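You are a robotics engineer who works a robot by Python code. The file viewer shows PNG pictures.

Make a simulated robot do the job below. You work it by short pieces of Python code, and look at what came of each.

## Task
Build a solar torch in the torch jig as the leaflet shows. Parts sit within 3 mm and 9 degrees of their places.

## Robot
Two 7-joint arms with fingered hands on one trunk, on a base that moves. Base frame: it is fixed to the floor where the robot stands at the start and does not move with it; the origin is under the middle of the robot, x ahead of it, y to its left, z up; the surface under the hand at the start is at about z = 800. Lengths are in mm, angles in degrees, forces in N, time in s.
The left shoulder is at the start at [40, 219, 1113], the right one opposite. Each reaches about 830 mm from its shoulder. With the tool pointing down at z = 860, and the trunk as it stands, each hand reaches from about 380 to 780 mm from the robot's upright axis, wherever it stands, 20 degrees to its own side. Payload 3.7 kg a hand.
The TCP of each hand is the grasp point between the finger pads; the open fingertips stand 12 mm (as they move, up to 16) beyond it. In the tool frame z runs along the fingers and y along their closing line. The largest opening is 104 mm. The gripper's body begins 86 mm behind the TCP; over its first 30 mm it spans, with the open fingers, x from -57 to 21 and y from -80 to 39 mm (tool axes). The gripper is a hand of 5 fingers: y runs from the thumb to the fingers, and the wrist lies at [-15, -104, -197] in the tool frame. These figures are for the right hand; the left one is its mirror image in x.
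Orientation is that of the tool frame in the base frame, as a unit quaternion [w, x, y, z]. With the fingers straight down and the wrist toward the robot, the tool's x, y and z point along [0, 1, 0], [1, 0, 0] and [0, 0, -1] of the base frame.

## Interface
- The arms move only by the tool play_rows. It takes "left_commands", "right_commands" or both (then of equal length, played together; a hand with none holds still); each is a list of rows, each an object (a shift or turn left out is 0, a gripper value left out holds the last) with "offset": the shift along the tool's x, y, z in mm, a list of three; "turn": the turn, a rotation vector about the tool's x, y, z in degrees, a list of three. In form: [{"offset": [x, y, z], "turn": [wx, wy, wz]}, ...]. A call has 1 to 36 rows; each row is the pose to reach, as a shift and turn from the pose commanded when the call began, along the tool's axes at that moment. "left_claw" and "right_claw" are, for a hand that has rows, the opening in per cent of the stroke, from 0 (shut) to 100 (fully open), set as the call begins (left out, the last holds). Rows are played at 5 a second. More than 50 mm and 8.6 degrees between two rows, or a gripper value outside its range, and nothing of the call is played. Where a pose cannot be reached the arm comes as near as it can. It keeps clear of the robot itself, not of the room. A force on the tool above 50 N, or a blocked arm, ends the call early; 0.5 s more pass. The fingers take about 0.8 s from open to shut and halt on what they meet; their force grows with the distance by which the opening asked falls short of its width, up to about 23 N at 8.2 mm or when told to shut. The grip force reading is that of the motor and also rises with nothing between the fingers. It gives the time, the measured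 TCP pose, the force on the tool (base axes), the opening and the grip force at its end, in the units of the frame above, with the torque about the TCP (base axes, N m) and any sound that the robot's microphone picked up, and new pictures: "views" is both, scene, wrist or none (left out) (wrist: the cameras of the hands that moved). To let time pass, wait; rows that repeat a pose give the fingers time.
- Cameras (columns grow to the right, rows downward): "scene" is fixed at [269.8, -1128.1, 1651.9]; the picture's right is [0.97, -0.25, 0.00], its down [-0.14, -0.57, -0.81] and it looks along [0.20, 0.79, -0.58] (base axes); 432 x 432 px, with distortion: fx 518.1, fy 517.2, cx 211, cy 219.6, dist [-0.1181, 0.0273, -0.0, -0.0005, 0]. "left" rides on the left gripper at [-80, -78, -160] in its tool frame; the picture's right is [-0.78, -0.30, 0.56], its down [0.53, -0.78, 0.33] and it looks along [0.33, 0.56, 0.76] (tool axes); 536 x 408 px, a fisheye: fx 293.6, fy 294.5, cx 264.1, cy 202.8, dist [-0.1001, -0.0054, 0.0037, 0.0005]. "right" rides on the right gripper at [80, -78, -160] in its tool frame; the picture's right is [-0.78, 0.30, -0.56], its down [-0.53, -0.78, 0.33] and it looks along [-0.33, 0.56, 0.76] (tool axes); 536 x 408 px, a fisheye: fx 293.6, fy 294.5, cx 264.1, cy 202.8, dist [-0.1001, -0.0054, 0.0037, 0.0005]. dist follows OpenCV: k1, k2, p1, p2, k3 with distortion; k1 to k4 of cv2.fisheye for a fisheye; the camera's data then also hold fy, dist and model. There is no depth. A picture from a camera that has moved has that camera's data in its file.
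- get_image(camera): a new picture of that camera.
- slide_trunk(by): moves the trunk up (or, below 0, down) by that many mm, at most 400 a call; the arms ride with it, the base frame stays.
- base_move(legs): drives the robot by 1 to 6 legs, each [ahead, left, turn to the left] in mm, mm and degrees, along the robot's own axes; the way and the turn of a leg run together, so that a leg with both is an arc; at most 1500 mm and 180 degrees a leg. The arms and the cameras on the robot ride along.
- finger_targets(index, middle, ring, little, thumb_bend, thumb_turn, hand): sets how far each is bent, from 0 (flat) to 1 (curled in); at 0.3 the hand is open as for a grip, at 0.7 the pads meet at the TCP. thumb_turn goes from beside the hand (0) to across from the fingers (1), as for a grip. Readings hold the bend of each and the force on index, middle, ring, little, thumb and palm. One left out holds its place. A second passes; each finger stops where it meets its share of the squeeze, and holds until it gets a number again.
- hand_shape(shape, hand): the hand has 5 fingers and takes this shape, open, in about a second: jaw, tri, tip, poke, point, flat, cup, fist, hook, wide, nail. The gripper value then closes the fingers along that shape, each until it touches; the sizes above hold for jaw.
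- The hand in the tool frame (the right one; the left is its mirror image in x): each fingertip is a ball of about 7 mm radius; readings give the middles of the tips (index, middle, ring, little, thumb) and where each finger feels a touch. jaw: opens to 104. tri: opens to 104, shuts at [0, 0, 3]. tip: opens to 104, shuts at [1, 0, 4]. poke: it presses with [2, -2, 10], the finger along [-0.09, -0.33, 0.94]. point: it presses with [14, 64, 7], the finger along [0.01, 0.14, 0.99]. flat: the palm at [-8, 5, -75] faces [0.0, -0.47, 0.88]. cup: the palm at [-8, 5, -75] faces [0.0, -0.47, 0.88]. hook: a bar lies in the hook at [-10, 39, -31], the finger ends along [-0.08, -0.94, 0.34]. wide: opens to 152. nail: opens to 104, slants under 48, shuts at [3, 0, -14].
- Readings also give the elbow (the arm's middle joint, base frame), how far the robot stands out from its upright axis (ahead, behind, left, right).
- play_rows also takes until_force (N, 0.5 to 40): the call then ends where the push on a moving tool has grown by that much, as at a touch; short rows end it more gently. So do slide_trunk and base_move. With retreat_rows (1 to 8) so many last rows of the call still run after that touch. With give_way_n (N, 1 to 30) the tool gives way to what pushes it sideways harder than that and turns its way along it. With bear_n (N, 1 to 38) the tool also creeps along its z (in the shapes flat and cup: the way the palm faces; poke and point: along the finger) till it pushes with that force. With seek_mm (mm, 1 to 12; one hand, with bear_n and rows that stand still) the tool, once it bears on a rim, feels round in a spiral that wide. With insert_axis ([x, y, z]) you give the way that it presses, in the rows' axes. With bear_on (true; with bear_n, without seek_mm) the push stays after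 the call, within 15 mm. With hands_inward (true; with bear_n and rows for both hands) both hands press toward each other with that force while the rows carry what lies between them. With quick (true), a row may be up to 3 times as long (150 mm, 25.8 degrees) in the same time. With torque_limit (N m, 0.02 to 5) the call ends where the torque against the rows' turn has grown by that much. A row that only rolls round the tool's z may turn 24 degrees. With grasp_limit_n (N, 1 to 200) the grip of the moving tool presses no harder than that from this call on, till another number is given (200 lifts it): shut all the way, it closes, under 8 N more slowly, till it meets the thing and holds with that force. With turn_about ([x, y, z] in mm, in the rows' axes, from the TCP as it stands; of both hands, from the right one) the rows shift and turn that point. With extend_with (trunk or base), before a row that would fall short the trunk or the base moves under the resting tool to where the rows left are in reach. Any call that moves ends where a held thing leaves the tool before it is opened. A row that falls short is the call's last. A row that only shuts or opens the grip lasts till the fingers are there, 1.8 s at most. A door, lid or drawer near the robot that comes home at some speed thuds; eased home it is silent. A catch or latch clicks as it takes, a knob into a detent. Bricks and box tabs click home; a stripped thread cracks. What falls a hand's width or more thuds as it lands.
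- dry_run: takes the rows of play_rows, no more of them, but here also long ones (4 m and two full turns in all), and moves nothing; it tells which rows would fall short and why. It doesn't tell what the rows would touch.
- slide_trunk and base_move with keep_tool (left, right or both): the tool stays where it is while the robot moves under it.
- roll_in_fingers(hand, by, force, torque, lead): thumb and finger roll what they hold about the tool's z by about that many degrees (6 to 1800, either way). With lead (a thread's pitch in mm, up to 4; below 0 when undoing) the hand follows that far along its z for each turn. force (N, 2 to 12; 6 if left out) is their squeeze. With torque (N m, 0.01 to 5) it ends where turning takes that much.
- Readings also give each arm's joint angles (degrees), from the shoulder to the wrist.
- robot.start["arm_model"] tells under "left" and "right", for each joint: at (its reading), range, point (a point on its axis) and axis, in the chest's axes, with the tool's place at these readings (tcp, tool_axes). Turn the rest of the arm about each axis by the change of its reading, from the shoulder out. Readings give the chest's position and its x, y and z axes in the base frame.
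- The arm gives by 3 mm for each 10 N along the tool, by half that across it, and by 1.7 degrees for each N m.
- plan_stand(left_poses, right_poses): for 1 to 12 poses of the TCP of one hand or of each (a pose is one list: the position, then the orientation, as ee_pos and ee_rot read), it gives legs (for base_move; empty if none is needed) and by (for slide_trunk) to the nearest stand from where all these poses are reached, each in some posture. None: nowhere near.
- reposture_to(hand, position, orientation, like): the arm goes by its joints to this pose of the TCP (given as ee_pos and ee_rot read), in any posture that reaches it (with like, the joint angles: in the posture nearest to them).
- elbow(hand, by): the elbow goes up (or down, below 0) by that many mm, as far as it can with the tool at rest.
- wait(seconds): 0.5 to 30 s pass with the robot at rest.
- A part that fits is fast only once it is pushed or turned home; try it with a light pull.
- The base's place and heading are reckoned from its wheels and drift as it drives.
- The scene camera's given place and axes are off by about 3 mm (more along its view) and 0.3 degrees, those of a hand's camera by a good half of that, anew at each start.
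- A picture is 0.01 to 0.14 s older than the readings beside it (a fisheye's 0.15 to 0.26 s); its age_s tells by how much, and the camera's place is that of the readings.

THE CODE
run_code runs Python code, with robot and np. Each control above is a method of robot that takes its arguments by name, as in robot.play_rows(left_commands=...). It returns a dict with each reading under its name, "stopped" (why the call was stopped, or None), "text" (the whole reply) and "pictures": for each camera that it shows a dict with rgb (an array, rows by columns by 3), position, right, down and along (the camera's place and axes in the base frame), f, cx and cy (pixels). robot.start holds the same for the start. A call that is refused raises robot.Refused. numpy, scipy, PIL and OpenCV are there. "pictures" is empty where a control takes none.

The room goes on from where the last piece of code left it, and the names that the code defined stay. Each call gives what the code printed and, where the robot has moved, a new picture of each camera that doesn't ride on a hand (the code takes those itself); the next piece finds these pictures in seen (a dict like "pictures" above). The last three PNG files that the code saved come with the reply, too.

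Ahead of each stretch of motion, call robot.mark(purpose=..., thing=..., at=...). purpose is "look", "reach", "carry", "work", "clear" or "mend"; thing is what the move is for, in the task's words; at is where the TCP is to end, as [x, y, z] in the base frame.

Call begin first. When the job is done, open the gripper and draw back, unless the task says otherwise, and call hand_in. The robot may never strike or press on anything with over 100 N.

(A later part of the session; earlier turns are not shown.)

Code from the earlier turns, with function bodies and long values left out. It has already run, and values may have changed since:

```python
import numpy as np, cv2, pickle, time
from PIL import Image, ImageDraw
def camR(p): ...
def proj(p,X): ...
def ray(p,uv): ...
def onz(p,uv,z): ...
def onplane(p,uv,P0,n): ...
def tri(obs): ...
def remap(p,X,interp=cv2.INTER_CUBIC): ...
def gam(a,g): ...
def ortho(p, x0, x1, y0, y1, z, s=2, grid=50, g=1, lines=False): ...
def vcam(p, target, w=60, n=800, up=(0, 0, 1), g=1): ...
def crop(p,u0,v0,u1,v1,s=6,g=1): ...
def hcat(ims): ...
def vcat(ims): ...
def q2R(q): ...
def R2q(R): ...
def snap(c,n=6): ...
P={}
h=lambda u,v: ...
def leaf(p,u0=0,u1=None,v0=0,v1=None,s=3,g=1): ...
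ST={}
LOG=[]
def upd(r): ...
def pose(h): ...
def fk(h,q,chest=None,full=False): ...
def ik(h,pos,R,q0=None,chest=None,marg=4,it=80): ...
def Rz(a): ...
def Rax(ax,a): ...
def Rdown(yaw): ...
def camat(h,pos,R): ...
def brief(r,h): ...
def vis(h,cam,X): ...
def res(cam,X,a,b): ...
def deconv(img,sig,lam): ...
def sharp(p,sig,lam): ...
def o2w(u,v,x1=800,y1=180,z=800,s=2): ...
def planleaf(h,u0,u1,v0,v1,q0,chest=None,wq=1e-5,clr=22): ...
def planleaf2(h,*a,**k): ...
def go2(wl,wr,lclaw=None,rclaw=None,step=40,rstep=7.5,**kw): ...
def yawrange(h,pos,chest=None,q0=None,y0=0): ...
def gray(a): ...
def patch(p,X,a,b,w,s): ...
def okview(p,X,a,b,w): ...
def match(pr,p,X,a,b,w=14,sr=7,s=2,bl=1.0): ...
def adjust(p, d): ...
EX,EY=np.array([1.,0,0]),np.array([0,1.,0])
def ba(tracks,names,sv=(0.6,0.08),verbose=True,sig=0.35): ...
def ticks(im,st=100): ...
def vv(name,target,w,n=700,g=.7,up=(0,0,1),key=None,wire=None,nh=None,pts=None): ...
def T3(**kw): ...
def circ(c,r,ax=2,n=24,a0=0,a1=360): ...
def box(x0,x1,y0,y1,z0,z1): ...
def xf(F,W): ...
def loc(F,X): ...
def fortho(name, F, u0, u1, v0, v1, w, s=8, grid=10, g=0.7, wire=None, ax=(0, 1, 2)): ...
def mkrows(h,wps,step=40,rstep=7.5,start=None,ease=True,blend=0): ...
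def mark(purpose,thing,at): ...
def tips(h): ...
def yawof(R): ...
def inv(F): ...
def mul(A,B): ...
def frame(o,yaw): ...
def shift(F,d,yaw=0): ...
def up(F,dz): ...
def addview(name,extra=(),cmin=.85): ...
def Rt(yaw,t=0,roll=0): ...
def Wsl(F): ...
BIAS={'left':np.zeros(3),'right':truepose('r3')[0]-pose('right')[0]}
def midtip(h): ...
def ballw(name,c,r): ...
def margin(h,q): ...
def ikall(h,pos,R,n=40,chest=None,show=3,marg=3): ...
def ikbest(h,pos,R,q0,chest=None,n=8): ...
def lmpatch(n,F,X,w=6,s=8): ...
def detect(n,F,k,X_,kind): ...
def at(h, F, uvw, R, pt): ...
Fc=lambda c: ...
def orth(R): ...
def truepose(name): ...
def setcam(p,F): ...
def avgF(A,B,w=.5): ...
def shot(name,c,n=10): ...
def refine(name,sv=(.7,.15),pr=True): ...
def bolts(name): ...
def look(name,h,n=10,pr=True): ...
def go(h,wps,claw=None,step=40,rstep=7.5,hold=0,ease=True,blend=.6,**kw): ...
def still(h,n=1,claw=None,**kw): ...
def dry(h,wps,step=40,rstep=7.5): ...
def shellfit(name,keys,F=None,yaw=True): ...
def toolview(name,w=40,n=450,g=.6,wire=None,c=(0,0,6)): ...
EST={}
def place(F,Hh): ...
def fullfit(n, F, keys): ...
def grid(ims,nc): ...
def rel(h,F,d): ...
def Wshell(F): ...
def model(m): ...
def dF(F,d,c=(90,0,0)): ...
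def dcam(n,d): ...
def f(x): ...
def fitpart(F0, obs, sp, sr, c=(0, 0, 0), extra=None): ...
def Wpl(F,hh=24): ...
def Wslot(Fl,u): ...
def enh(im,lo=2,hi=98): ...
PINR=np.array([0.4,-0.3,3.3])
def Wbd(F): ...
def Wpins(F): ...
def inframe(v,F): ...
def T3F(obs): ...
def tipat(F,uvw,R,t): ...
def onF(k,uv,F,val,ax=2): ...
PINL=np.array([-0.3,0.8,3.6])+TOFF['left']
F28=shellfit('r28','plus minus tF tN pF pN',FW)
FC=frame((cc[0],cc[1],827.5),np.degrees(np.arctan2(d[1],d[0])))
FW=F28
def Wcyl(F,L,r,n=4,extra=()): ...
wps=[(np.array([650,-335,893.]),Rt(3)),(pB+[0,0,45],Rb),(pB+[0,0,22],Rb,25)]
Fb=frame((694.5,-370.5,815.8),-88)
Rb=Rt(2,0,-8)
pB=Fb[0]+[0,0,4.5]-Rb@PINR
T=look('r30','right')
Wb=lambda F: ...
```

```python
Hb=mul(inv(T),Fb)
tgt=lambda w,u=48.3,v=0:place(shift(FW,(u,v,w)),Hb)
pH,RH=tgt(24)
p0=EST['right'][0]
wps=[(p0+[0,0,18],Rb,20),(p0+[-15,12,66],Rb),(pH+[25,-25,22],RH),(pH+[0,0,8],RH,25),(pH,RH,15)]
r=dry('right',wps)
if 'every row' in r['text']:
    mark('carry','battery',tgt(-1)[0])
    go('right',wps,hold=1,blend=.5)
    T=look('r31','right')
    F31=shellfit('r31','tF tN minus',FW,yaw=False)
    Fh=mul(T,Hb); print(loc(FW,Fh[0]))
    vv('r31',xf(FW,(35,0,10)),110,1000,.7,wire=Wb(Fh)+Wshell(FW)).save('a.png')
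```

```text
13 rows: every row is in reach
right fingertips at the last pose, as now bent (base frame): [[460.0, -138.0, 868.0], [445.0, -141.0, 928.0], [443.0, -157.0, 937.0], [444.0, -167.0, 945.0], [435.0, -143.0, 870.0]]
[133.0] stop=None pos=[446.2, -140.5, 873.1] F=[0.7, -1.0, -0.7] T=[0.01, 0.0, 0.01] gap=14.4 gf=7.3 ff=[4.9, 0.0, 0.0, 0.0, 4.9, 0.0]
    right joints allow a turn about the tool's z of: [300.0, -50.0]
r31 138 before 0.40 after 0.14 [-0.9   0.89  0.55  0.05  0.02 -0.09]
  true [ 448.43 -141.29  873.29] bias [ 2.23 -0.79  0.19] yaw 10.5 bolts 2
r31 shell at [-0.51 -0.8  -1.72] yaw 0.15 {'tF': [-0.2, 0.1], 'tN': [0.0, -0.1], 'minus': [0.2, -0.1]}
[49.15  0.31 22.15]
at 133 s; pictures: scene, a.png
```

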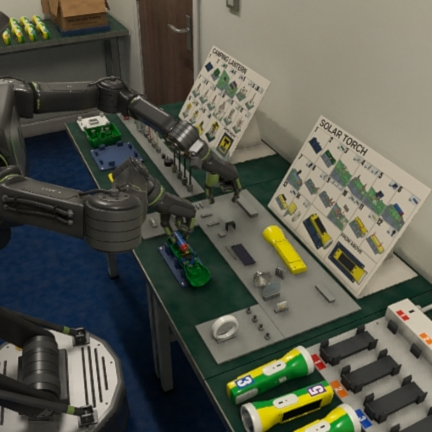

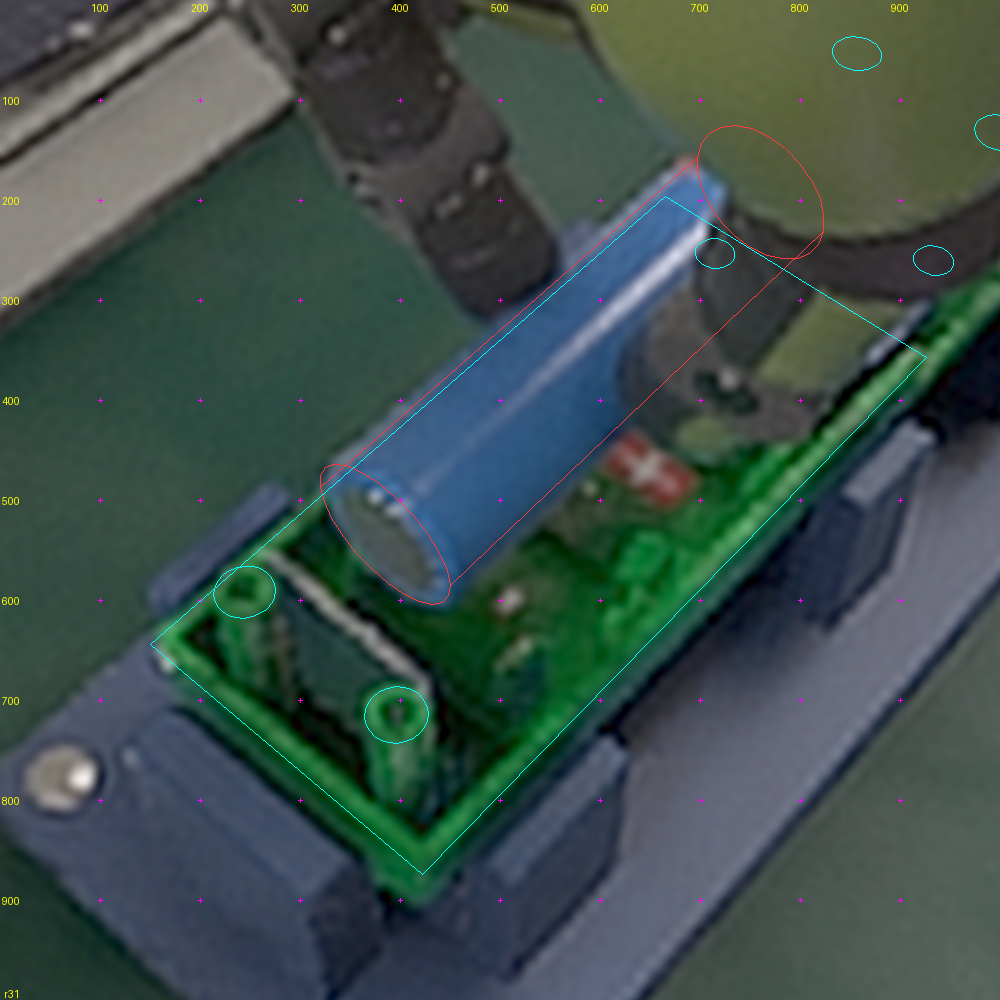

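```python
print(ST['right_fingertips'],ST.get('right_touch'))
shot('s6','scene')
hcat([toolview(n,80,600,.7,wire=Wb(Hb),c=Hb[0]+[10,0,0]) for n in ['r30','r31']]).save('a.png')
vv('s6',xf(FW,(55,0,12)),130,800,.7,wire=Wb(Fh)+Wshell(FW)).save('b.png')
```

```text
[[0.8, 13.2, 3.8], [-8.0, -2.0, -58.9], [-26.2, -5.3, -64.8], [-37.4, -5.8, -69.7], [-0.7, -13.0, 1.7]] [[0.7, 7.7, 5.2], None, None, None, [-0.4, -6.8, 4.7]]
at 133 s; pictures: a.png, b.png
```

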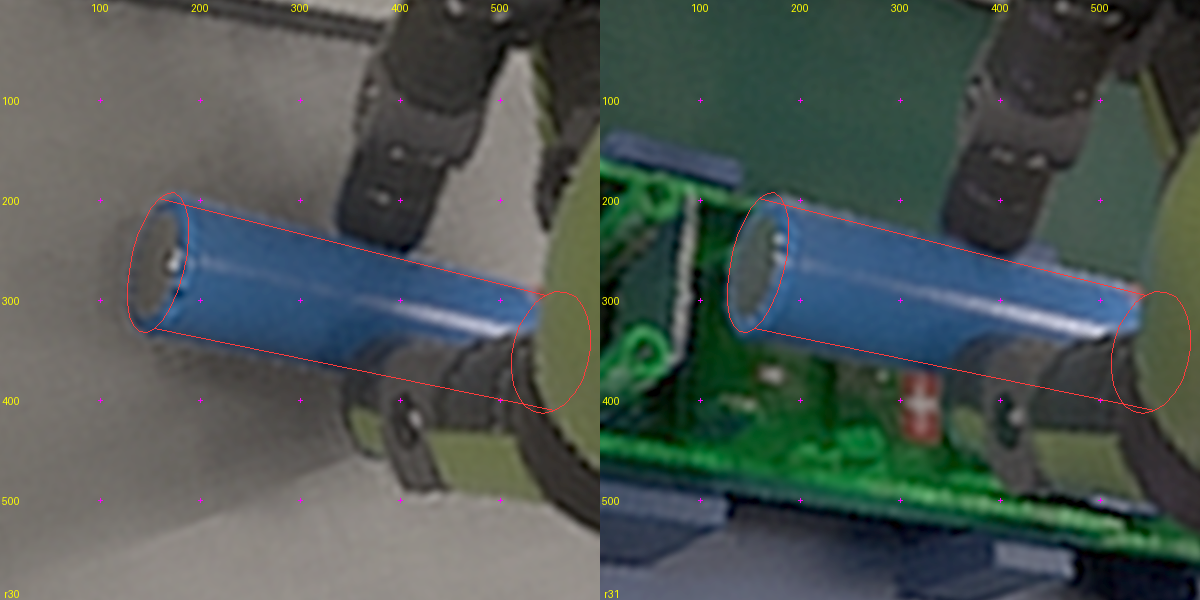

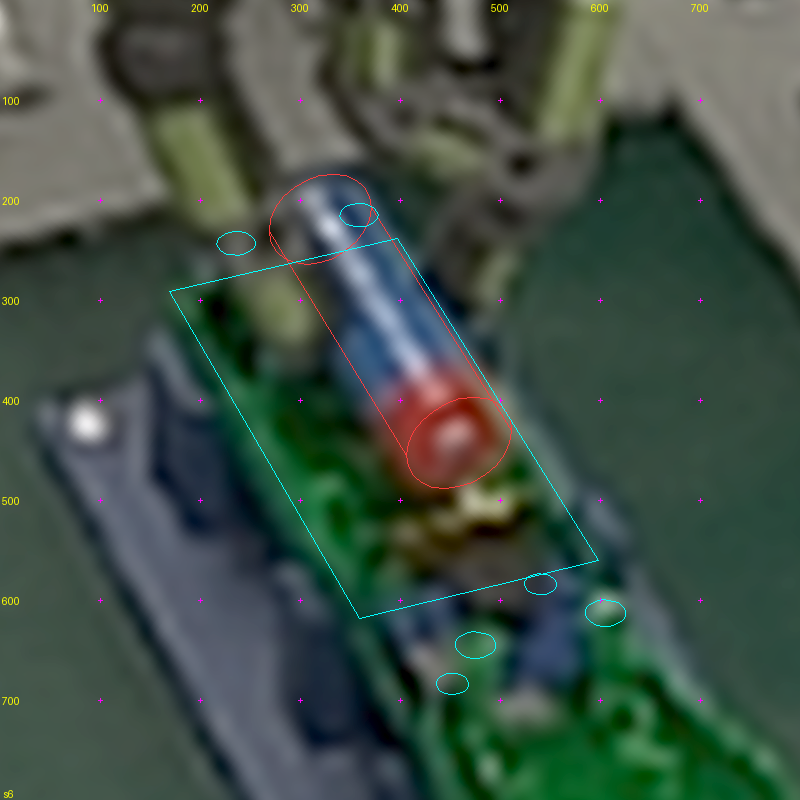

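```python
FW=avgF(FW,F31,.5)
Hb=shift(Hb,(0.3,0,0))
Fh=mul(EST['right'],Hb); print(loc(FW,Fh[0]),yawof(Fh[1])-yawof(FW[1]))
go('right',[(*tgt(20,48.4),3),(*tgt(-1.0,48.4),4)],until_force=2.5,ease=False,blend=0,hold=1)
T=look('r32','right')
F32=shellfit('r32','tF tN',FW,yaw=False)
Fh=mul(T,Hb); print(loc(FW,Fh[0]),ST['right_touch'])
vv('r32',xf(FW,(35,0,0)),100,1000,.7,wire=Wb(Fh)+Wshell(FW)).save('a.png')
```

```text
[49.34  0.17 22.15] 0.2845337965569641
[135.2] stop=stopped in row 8 (right hand): the force on the tool changed by as much as was asked; the commanded pose now lies on the row's line, as far along as the tool got pos=[447.5, -139.5, 850.6] F=[1.1, 0.7, 1.5] T=[0.04, 0.03, 0.04] gap=14.7 gf=7.1 ff=[5.5, 0.0, 0.0, 0.0, 6.3, 0.1]
    right joints allow a turn about the tool's z of: [300.0, -50.0] | stopped in row 8 (right hand): the force on the tool changed by as much as was asked; the commanded pose now lies on the row's line, as far along as the tool got
r32 131 before 1.50 after 0.23 [-1.82 -0.17 -0.03 -0.09 -0.    0.06]
  true [ 448.2  -141.64  851.02] bias [ 0.7  -2.14  0.42] yaw 10.1 bolts 2
r32 shell at [ 0.18 -0.93 -1.72] yaw 0.15 {'tF': [0.0, 0.1], 'tN': [0.0, -0.1]}
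[49.66 -0.06 -0.12] [[0.5, 9.7, 5.0], None, None, None, [0.5, -8.3, 6.1]]
at 135 s; pictures: scene, a.png
```

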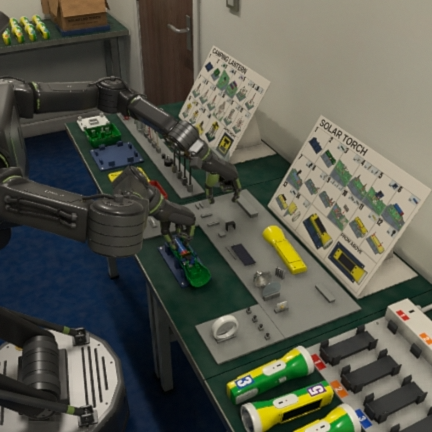

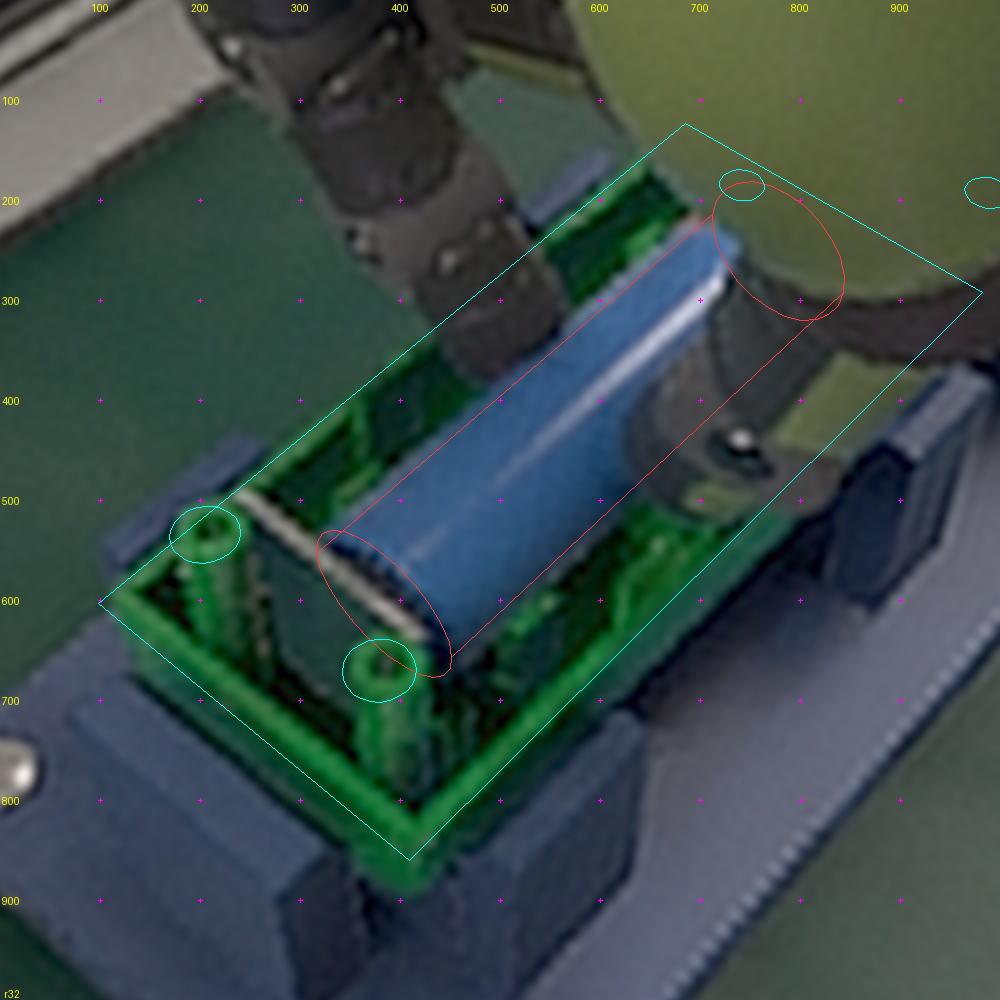

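```python
FW=F32
p0,R0=EST['right']
pV=xf(FW,(150,62,48)); RV=Rt(6,0,-4)
mark('clear','battery',pV)
go('right',[(p0+[0,0,.5],R0,.5),(p0+[0,0,4],R0,3.5),(p0+[0,0,30],R0,15),(p0+[30,-30,48],R0),(pV,RV)],claw=18,hold=1,blend=.3,ease=False)
T=look('r33','right')
F33=shellfit('r33','tF tN pF pN',FW)
vcat([fortho('r33',F33,-10,180,-32,32,0,s=7,grid=10,g=.7),fortho('r33',F33,-5,95,-20,20,9,s=13,grid=5,g=.7)]).save('a.png')
```

```text
[137.7] stop=None pos=[525.6, -227.9, 889.2] F=[-0.2, 0.5, -1.1] T=[0.0, -0.02, -0.05] gap=19.2 gf=0.0 ff=[0.0, 0.0, 0.0, 0.1, 0.0, 0.1]
    right joints allow a turn about the tool's z of: [320.0, -30.0]
r33 96 before 0.76 after 0.23 [-2.05  0.52  0.59 -0.03 -0.18 -0.09]
  true [ 527.95 -230.88  889.69] bias [ 2.35 -2.98  0.49] yaw 6.0 bolts 2
r33 shell at [ 0.12 -1.11 -1.72] yaw 0.22 {'tF': [-0.1, -0.0], 'tN': [-0.1, -0.1], 'pF': [0.0, 0.1], 'pN': [0.1, -0.0]}
at 138 s; pictures: scene, a.png
```

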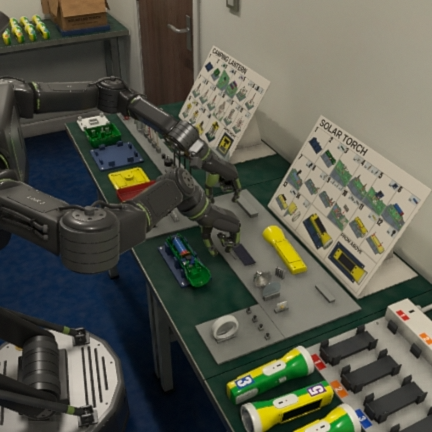

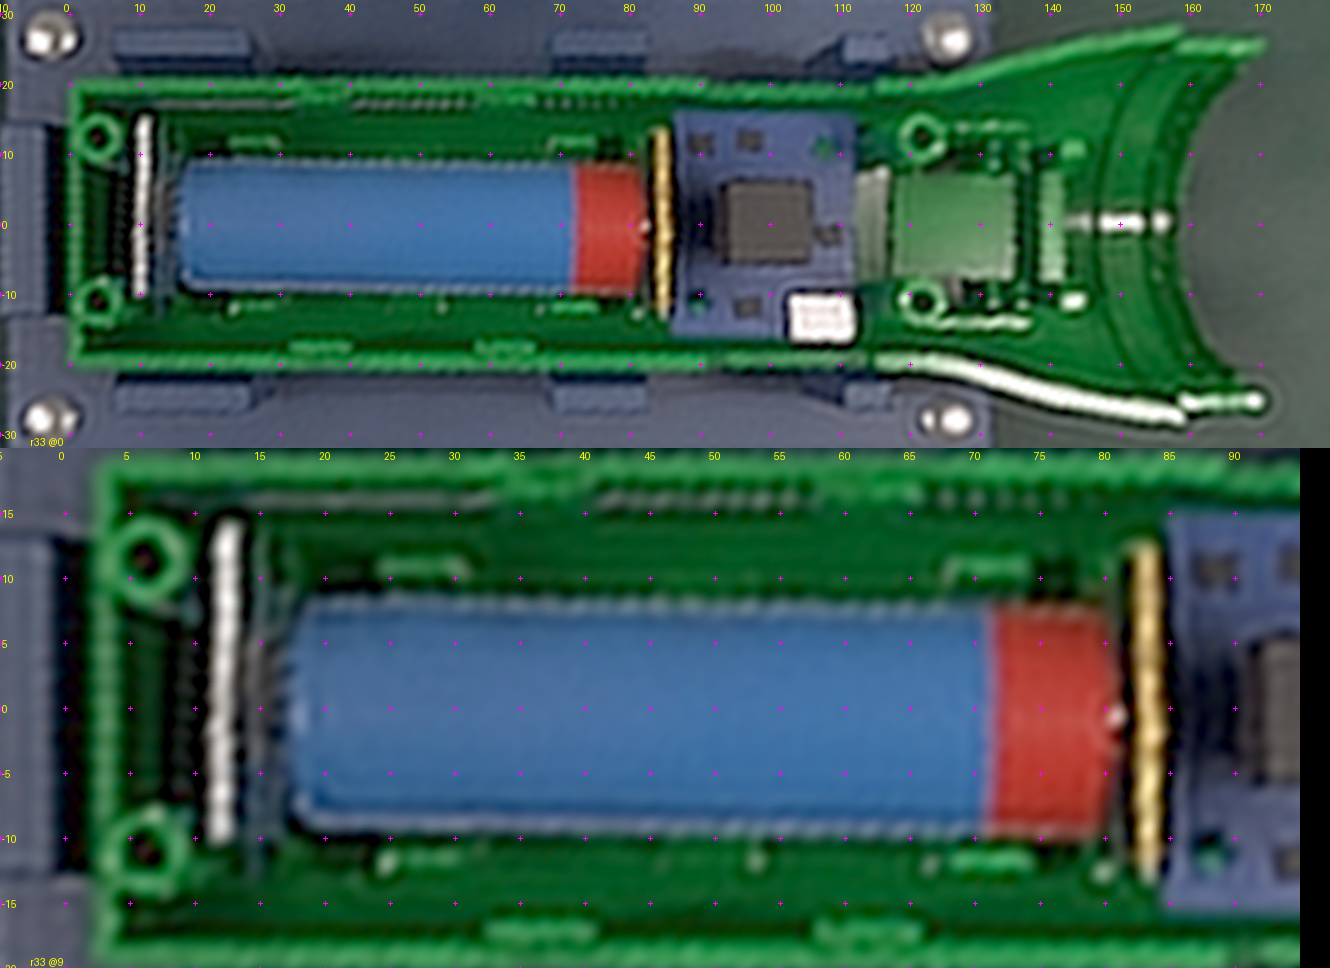

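```python
FW=F33
def views(X,w=80,n=400,dmax=400,r=20,g=.7,wire=None,names=None,nc=4,up=(0,0,1)):
    X=np.array(X,float); L=[]
    for k in (names or P):
        if names or (okview(P[k],X,EX,EY,r) and np.linalg.norm(P[k]['position']-X)<dmax): L.append(k)
    if not names:
        out=[]
        for k in L:
            if all(np.linalg.norm(P[k]['position']-P[j]['position'])>18 for j in out): out.append(k)
        L=out
    print([(k,np.round(P[k]['position']).tolist()) for k in L])
    return grid([vv(k,X,w,n,g,up=up,wire=wire) for k in L[:16]],nc)
views((612,-280,833),90,400).save('a.png')
```

```text
[('r2', [576.0, -237.0, 1050.0]), ('l4', [386.0, -236.0, 1026.0]), ('l5', [386.0, -229.0, 1003.0]), ('l7', [404.0, -203.0, 1047.0]), ('r7', [524.0, -98.0, 1022.0]), ('r8', [539.0, -124.0, 1021.0]), ('r11', [520.0, -93.0, 1001.0]), ('l12', [401.0, 24.0, 948.0]), ('r14', [451.0, -233.0, 1052.0]), ('l13', [401.0, 28.0, 930.0]), ('r19', [583.0, -197.0, 958.0]), ('r20', [583.0, -200.0, 937.0]), ('l28', [376.0, -199.0, 1026.0]), ('r29', [612.0, -292.0, 1007.0]), ('r30', [613.0, -271.0, 971.0])]
at 138 s; pictures: a.png
```

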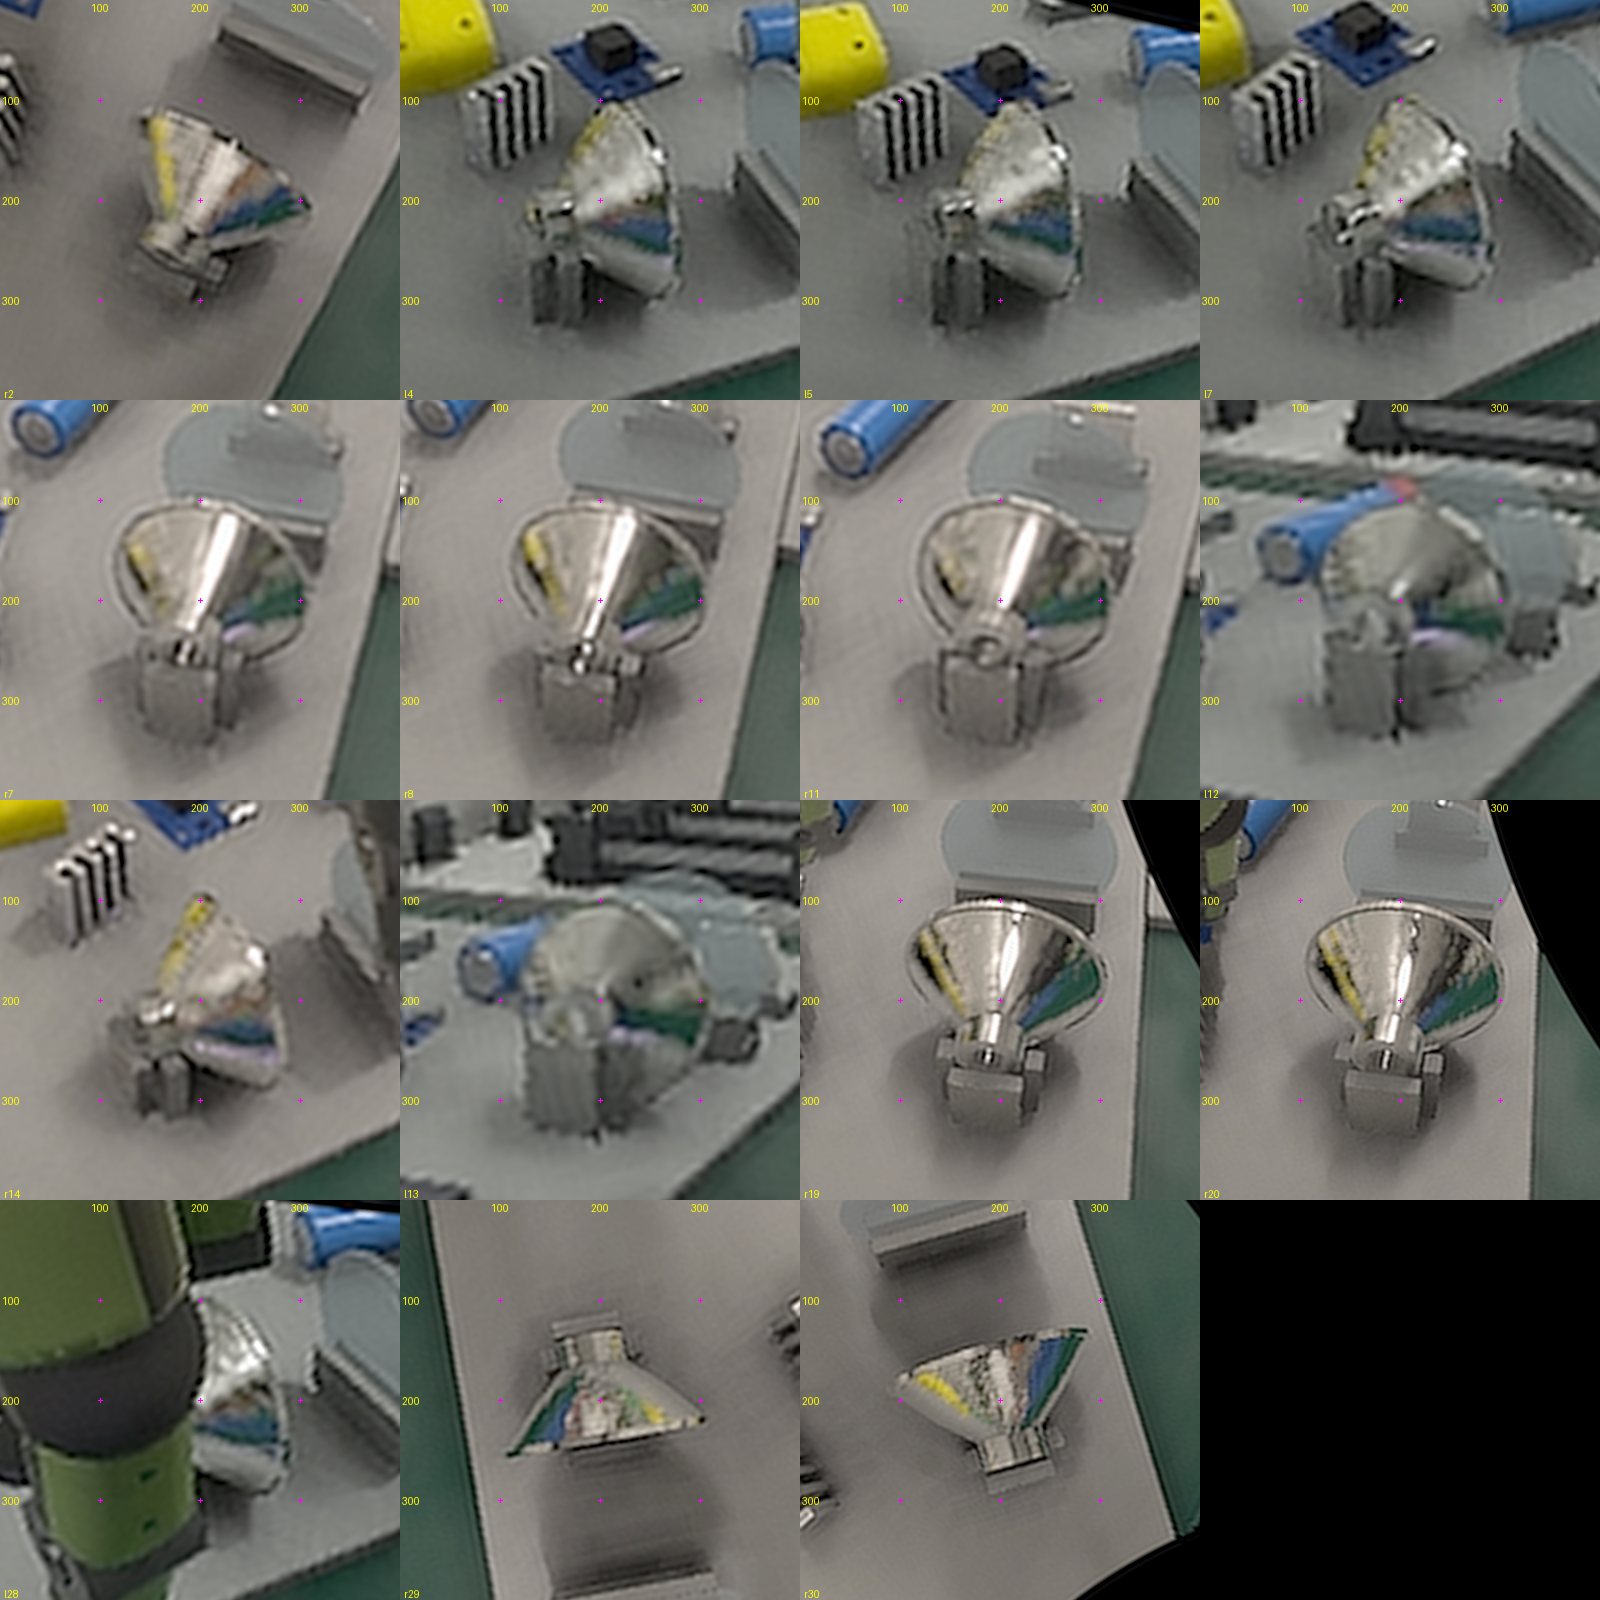

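```python
FR=frame((613.5,-289,829.5),-80)
def Wr(F,R=22,L=26,rn=7,Ln=7):
    return xf(F,[circ((0,0,0),R,0,36),circ((-L+Ln,0,0),rn,0),circ((-L,0,0),rn,0)])
a=fortho('r29',FR,-40,15,-30,30,0,s=11,grid=5,g=.7)
b=fortho('r30',FR,-40,15,-30,30,0,s=11,grid=5,g=.7)
c=vv('r20',xf(FR,(-10,0,0)),60,605,.7,wire=Wr(FR))
d=vv('l5',xf(FR,(-10,0,0)),60,605,.7,wire=Wr(FR))
grid([a,b,c,d],2).save('a.png')
```

```text
at 138 s; pictures: a.png
```

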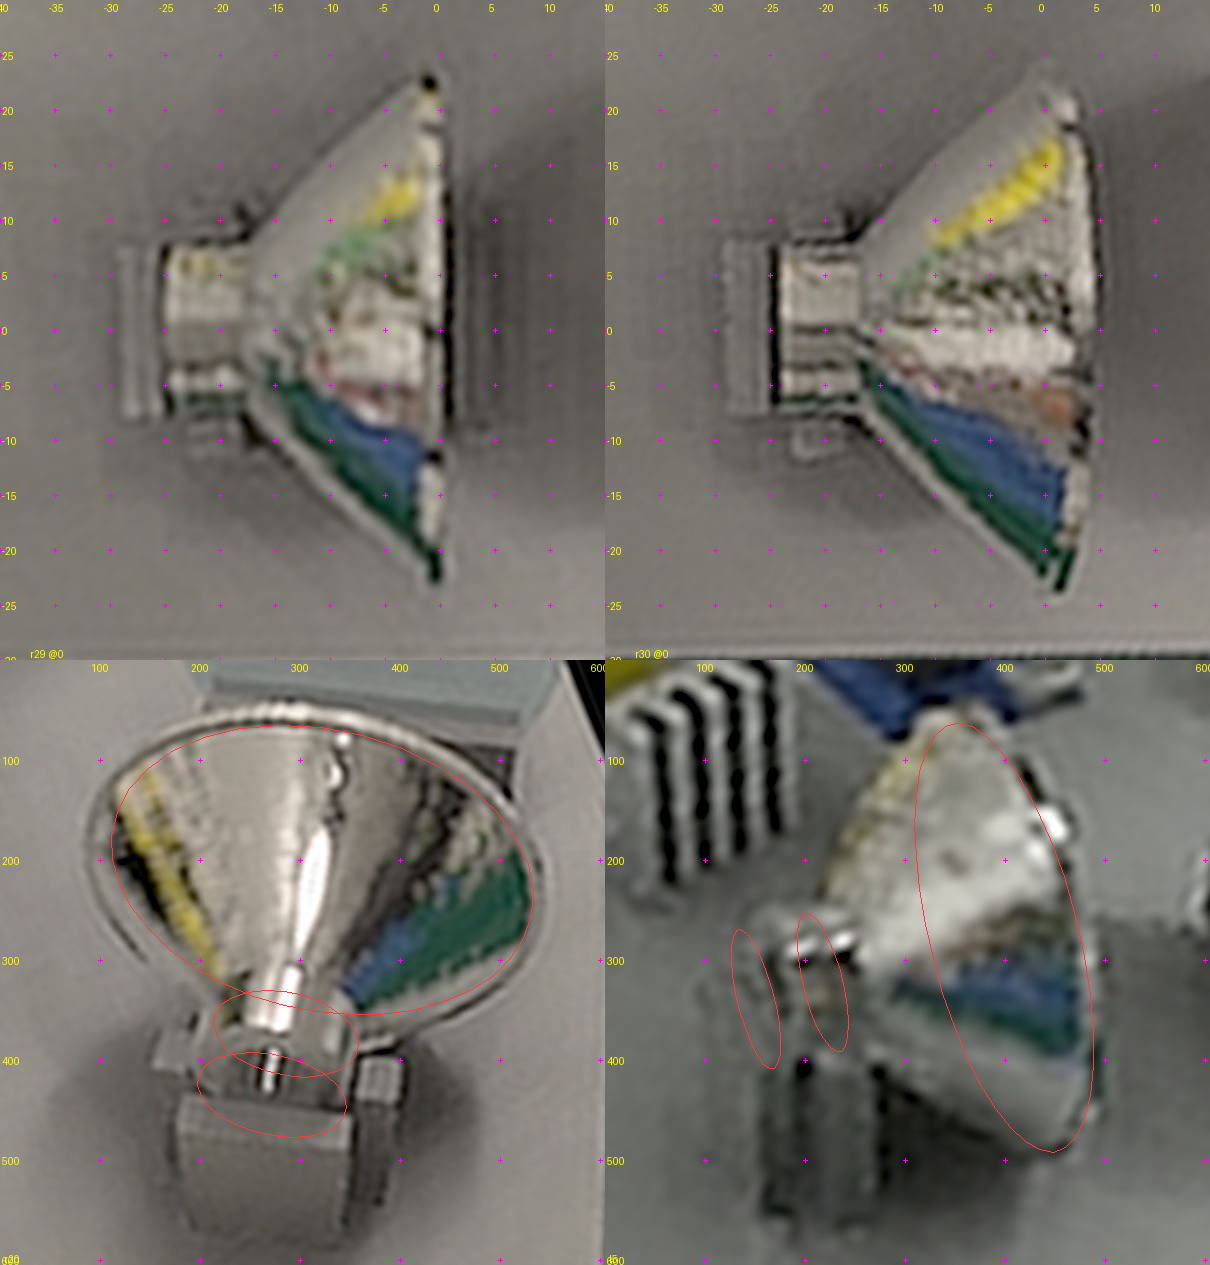

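```python
views(xf(FW,(145,0,-8)),75,500,dmax=300,g=.55,nc=4).save('a.png')
```

```text
[('l4', [386.0, -236.0, 1026.0]), ('l5', [386.0, -229.0, 1003.0]), ('l7', [404.0, -203.0, 1047.0]), ('r7', [524.0, -98.0, 1022.0]), ('r8', [539.0, -124.0, 1021.0]), ('r14', [451.0, -233.0, 1052.0]), ('l14', [292.0, -123.0, 973.0]), ('l15', [283.0, -123.0, 948.0]), ('l20', [282.0, -63.0, 975.0]), ('l21', [268.0, -45.0, 938.0]), ('r26', [441.0, -147.0, 1046.0]), ('l28', [376.0, -199.0, 1026.0])]
at 138 s; pictures: a.png
```

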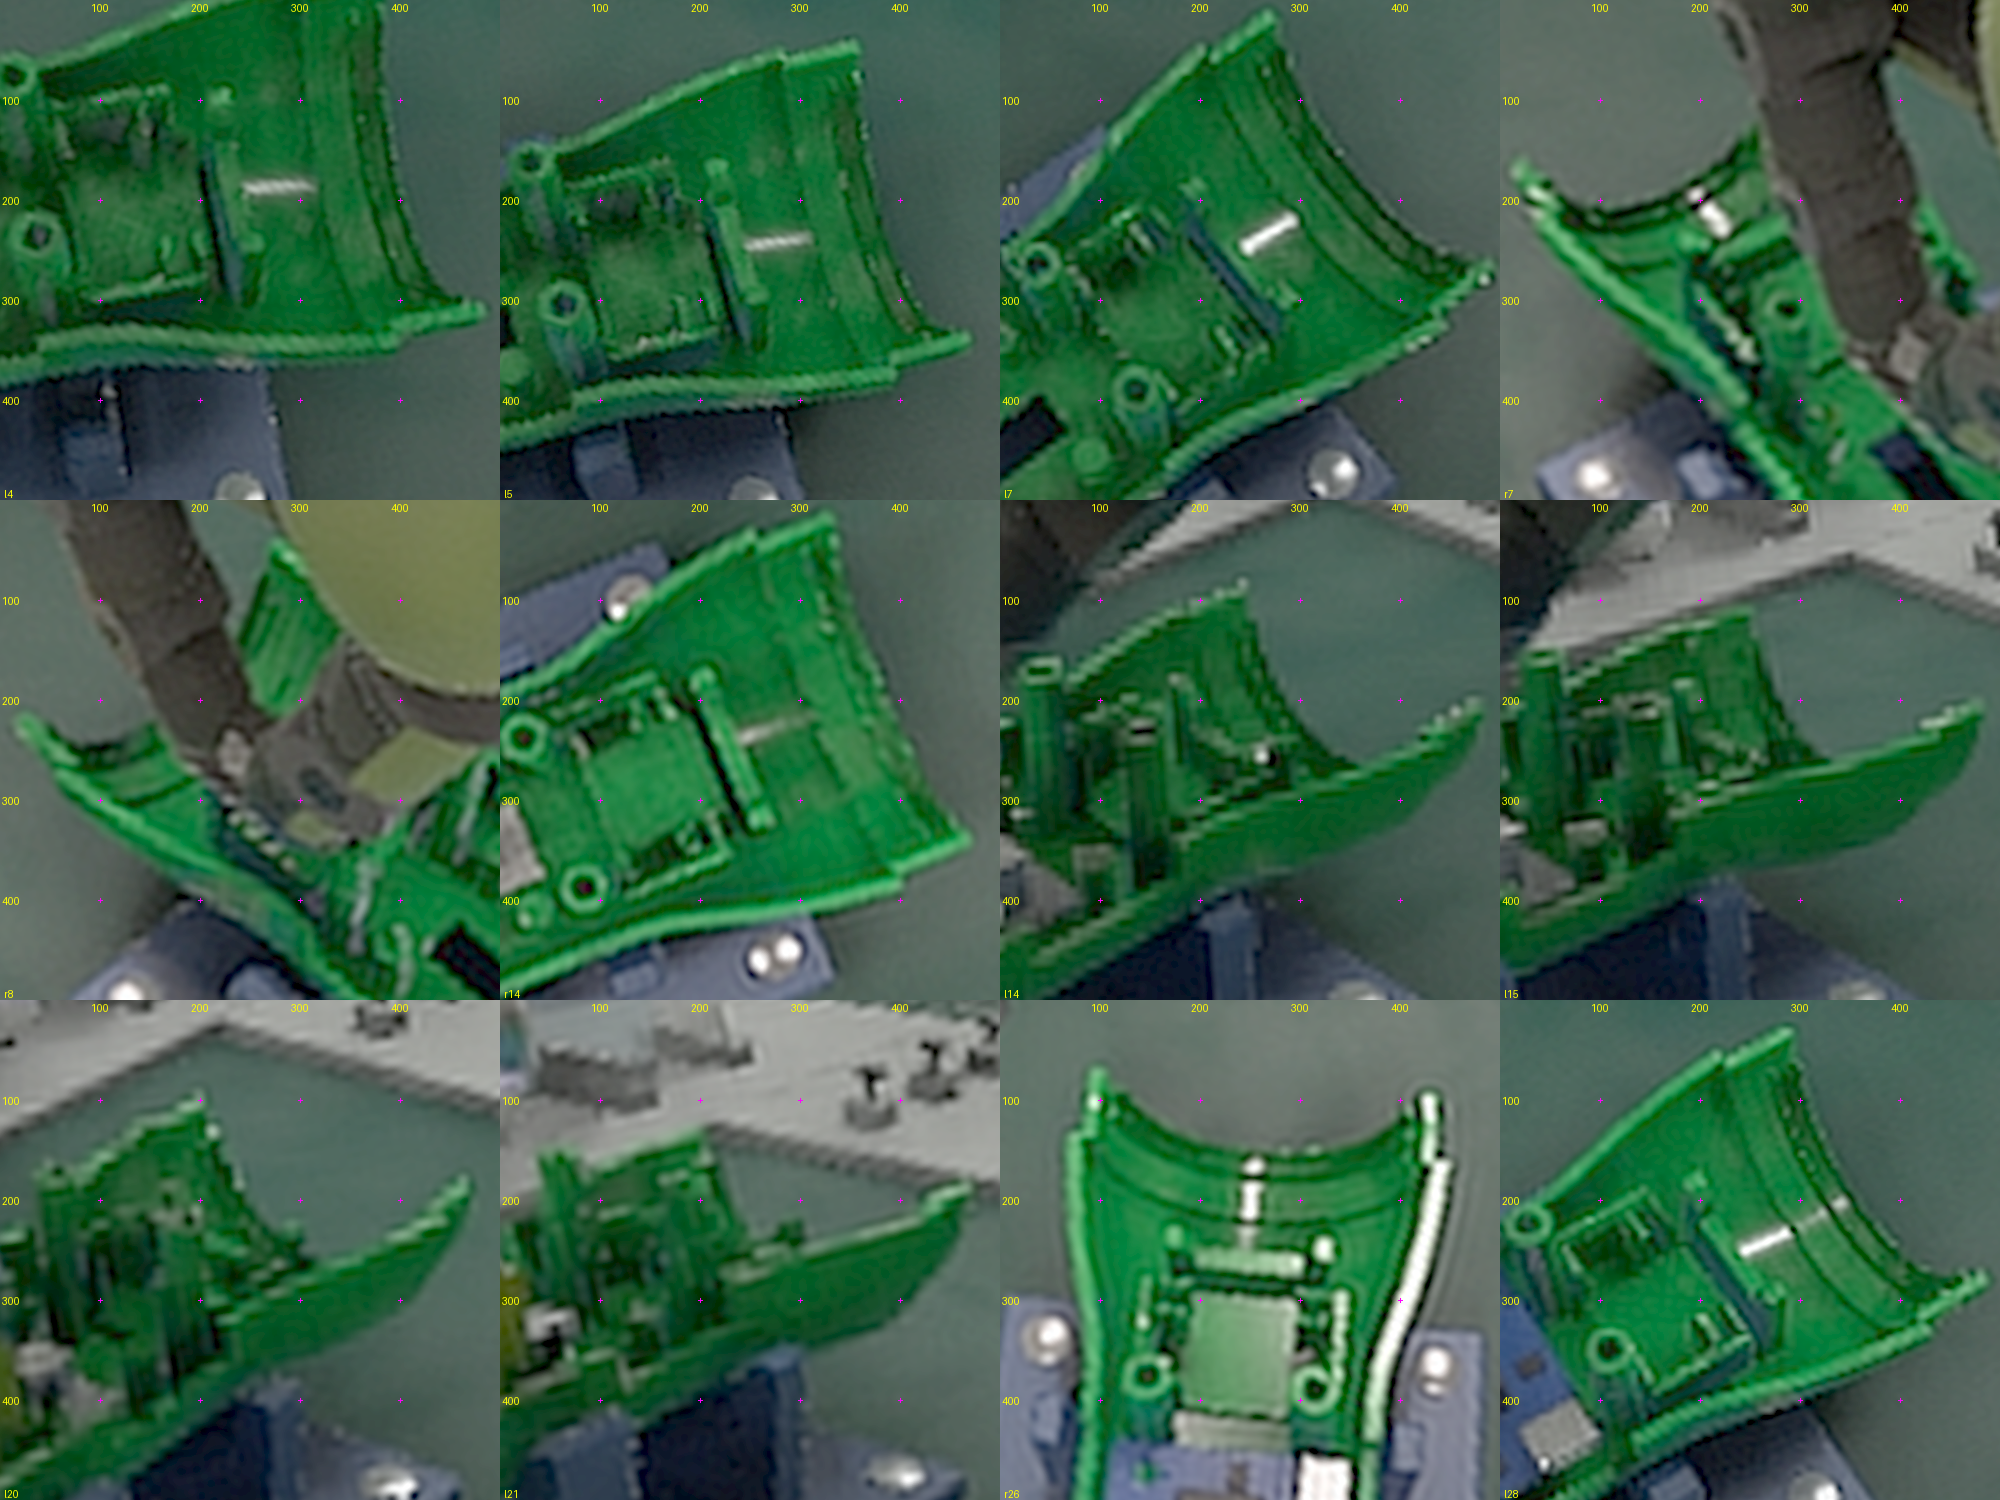

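```python
FSH={}
for n,k in [('r14','pF pN padF padN'),('r15','pF pN padF padN'),('r18','pF pN padF padN'),('l28','pF pN tN'),('l7','pF pN padF padN'),('l5','pF pN padF padN')]:
    FSH[n]=shellfit(n,k,FW if n not in('l7','l5') else shift(FW,(0,0,0)),yaw=False)
FSH['r33']=F33; FSH['r28']=F28
def unwrap(n,F,R,u0=140,u1=175,s=14,a=80,g=.6):
    us=u0+(np.arange(int((u1-u0)*s))+.5)/s; th=np.radians(np.linspace(a,-a,500))
    G=np.stack([np.broadcast_to(us[None],(500,len(us))),np.broadcast_to(R*np.sin(th)[:,None],(500,len(us))),np.broadcast_to(-R*np.cos(th)[:,None],(500,len(us)))],-1)
    im=enh(Image.fromarray(gam(remap(P[n],xf(F,G),cv2.INTER_LANCZOS4),g))); dr=ImageDraw.Draw(im)
    for u in range(u0,u1,5):
        dr.text(((u-u0)*s-6,2),str(u),fill=(255,255,0))
        for y in range(50,500,50): dr.line([(u-u0)*s,y-3,(u-u0)*s,y+3],fill=(255,0,255))
    dr.text((4,488),n,fill=(255,255,0)); return im
vcat([hcat([unwrap(n,FSH[n],23.8) for n in ['r14','r33','l28']]),hcat([enh(fortho(n,FSH[n],110,175,-30,30,0,s=10,grid=5,g=.6)) for n in ['r14','r33']])]).save('a.png')
```

```text
r14 shell at [-0.7  -0.37 -1.72] yaw 0.22 {'pF': [0.0, -0.0], 'pN': [0.1, -0.0], 'padF': [0.0, -0.1], 'padN': [-0.1, 0.1]}
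r15 shell at [-0.86  0.25 -1.72] yaw 0.22 {'pF': [0.0, -0.1], 'pN': [0.4, -0.0], 'padF': [0.0, -0.0], 'padN': [-0.8, 0.4]}
r18 shell at [-0.84 -1.05 -1.72] yaw 0.22 {'pF': [0.0, -0.1], 'pN': [0.1, -0.0], 'padF': [0.1, -0.1], 'padN': [-0.4, 0.2]}
l28 shell at [-0.9  -1.12 -1.72] yaw 0.22 {'pF': [-0.1, -0.1], 'pN': [-0.1, -0.0], 'tN': [0.4, 0.1]}
l7 shell at [-0.2  -1.17 -1.72] yaw 0.22 {'pF': [-0.1, 0.1], 'pN': [-0.1, -0.1], 'padF': [0.0, 0.1], 'padN': [0.4, -0.0]}
l5 shell at [-0.22 -0.77 -1.72] yaw 0.22 {'pF': [0.1, -0.0], 'pN': [0.1, 0.1], 'padF': [-0.2, -0.2], 'padN': [0.1, 0.2]}
at 138 s; pictures: a.png
```

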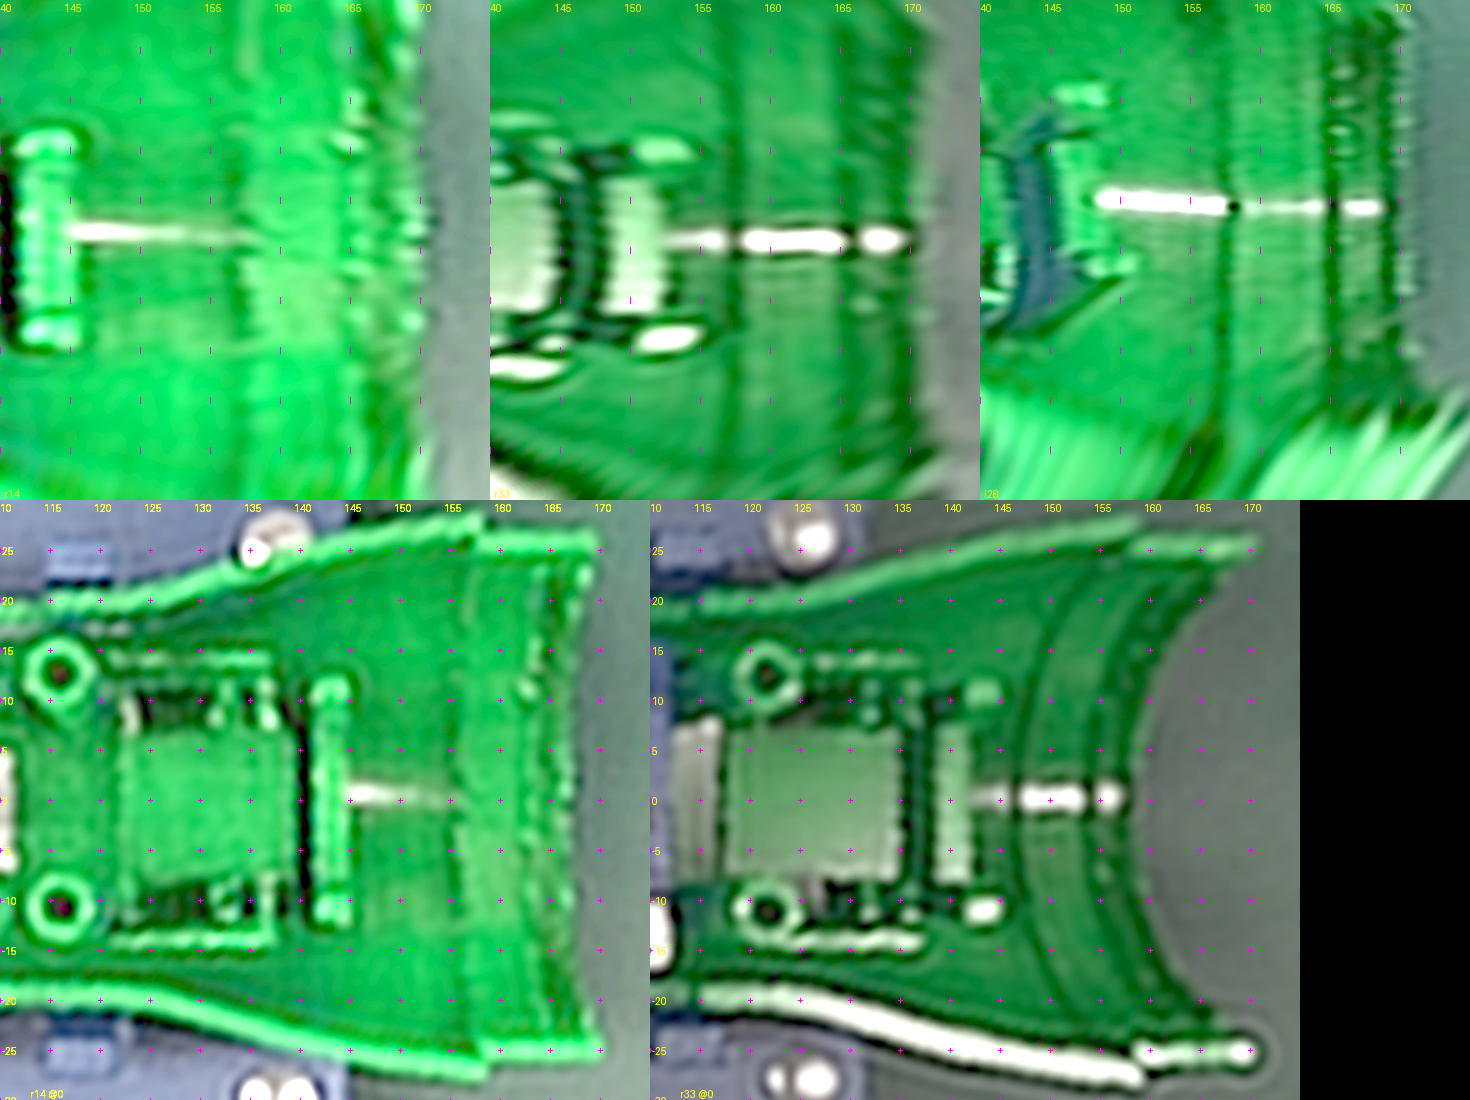

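```python
def goboth(wl,wr,lclaw=None,rclaw=None,hold=0,step=40,rstep=7.5,blend=.6,dryonly=False,**kw):
    a=mkrows('left',wl,step,rstep,start=EST['left'],blend=blend); b=mkrows('right',wr,step,rstep,start=EST['right'],blend=blend)
    n=max(len(a),len(b))+hold; a+=[a[-1]]*(n-len(a)); b+=[b[-1]]*(n-len(b))
    r=robot.dry_run(left_commands=a,right_commands=b); print(n,r['text'].split('\n')[0])
    if dryonly or 'every row' not in r['text']: return None
    k=dict(left_commands=a,right_commands=b)
    if lclaw is not None:k['left_claw']=lclaw
    if rclaw is not None:k['right_claw']=rclaw
    r=upd(robot.play_rows(**k,**kw)); brief(r,'left'); brief(r,'right')
    for h,w in (('left',wl),('right',wr)):
        LOG.append((h,w,r['text']))
        EST[h]=avgF((np.array(w[-1][0],float),w[-1][1]),pose(h),.12) if not r['stopped'] else (pose(h)[0]+BIAS[h],pose(h)[1])
    return r
def sgo(h,wps,**kw):
    r=dry(h,wps,kw.get('step',40),kw.get('rstep',7.5))
    if 'every row' not in r['text']: raise RuntimeError('not in reach')
    return go(h,wps,**kw)
FR=frame((613.6,-289.2,831),-80)   # origin: front face on the axis
RR=Rt(10,0,-8)
pR=xf(FR,(-.8,0,9.5))-RR@PINR
Rc=Rt(9); pC=xf(FC,(0,0,-3.5))-Rc@PINL
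print(pR,pC)
mark('reach','black clip',pC)
goboth([(pC+[0,25,32],Rt(4)),(pC+[0,0,24],Rc,25)],[(pR+[-20,0,52],RR),(pR+[0,-12,46],RR)],lclaw=36,rclaw=54,hold=1)
look('l33','left'); look('r34','right')
Wc=lambda F:xf(F,box(-11.7,11.7,-6.8,6.8,-20.8,0))
hcat([vv('l33',FC[0]-[0,0,8],60,660,.5,wire=Wc(FC)),vv('r34',xf(FR,(-10,0,0)),70,660,.7,wire=Wr(FR,23,25,7.3,7))]).save('a.png')
```

```text
[ 613.75 -288.3   843.82] [602.42 -50.25 828.5 ]
6 every row is in reach
[139.3] stop=None pos=[603.6, -51.0, 850.7] F=[-0.7, 0.0, 0.4] T=[-0.03, 0.0, -0.01] gap=34.2 gf=0.1 ff=[0.0, 0.1, 0.0, 0.0, 0.1, 0.1]
    left joints allow a turn about the tool's z of: [50.0, -40.0] | right joints allow a turn about the tool's z of: [120.0, -10.0]
[139.3] stop=None pos=[614.1, -297.5, 890.0] F=[0.5, -1.3, -0.3] T=[-0.01, -0.01, -0.02] gap=54.4 gf=0.1 ff=[0.0, 0.0, 0.1, 0.1, 0.1, 0.1]
    left joints allow a turn about the tool's z of: [50.0, -40.0] | right joints allow a turn about the tool's z of: [120.0, -10.0]
l33 42 before 0.88 after 0.18 [ 0.41 -0.34 -0.18 -0.   -0.   -0.11]
  true [602.53 -50.1  851.95] bias [-1.07  0.9   1.25] yaw 9.1 bolts 0
r34 71 before 1.67 after 0.20 [-0.   -0.54 -0.72 -0.03  0.21  0.35]
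  true [ 613.57 -298.63  890.85] bias [-0.53 -1.13  0.85] yaw 9.7 bolts 1
at 139 s; pictures: scene, a.png
```

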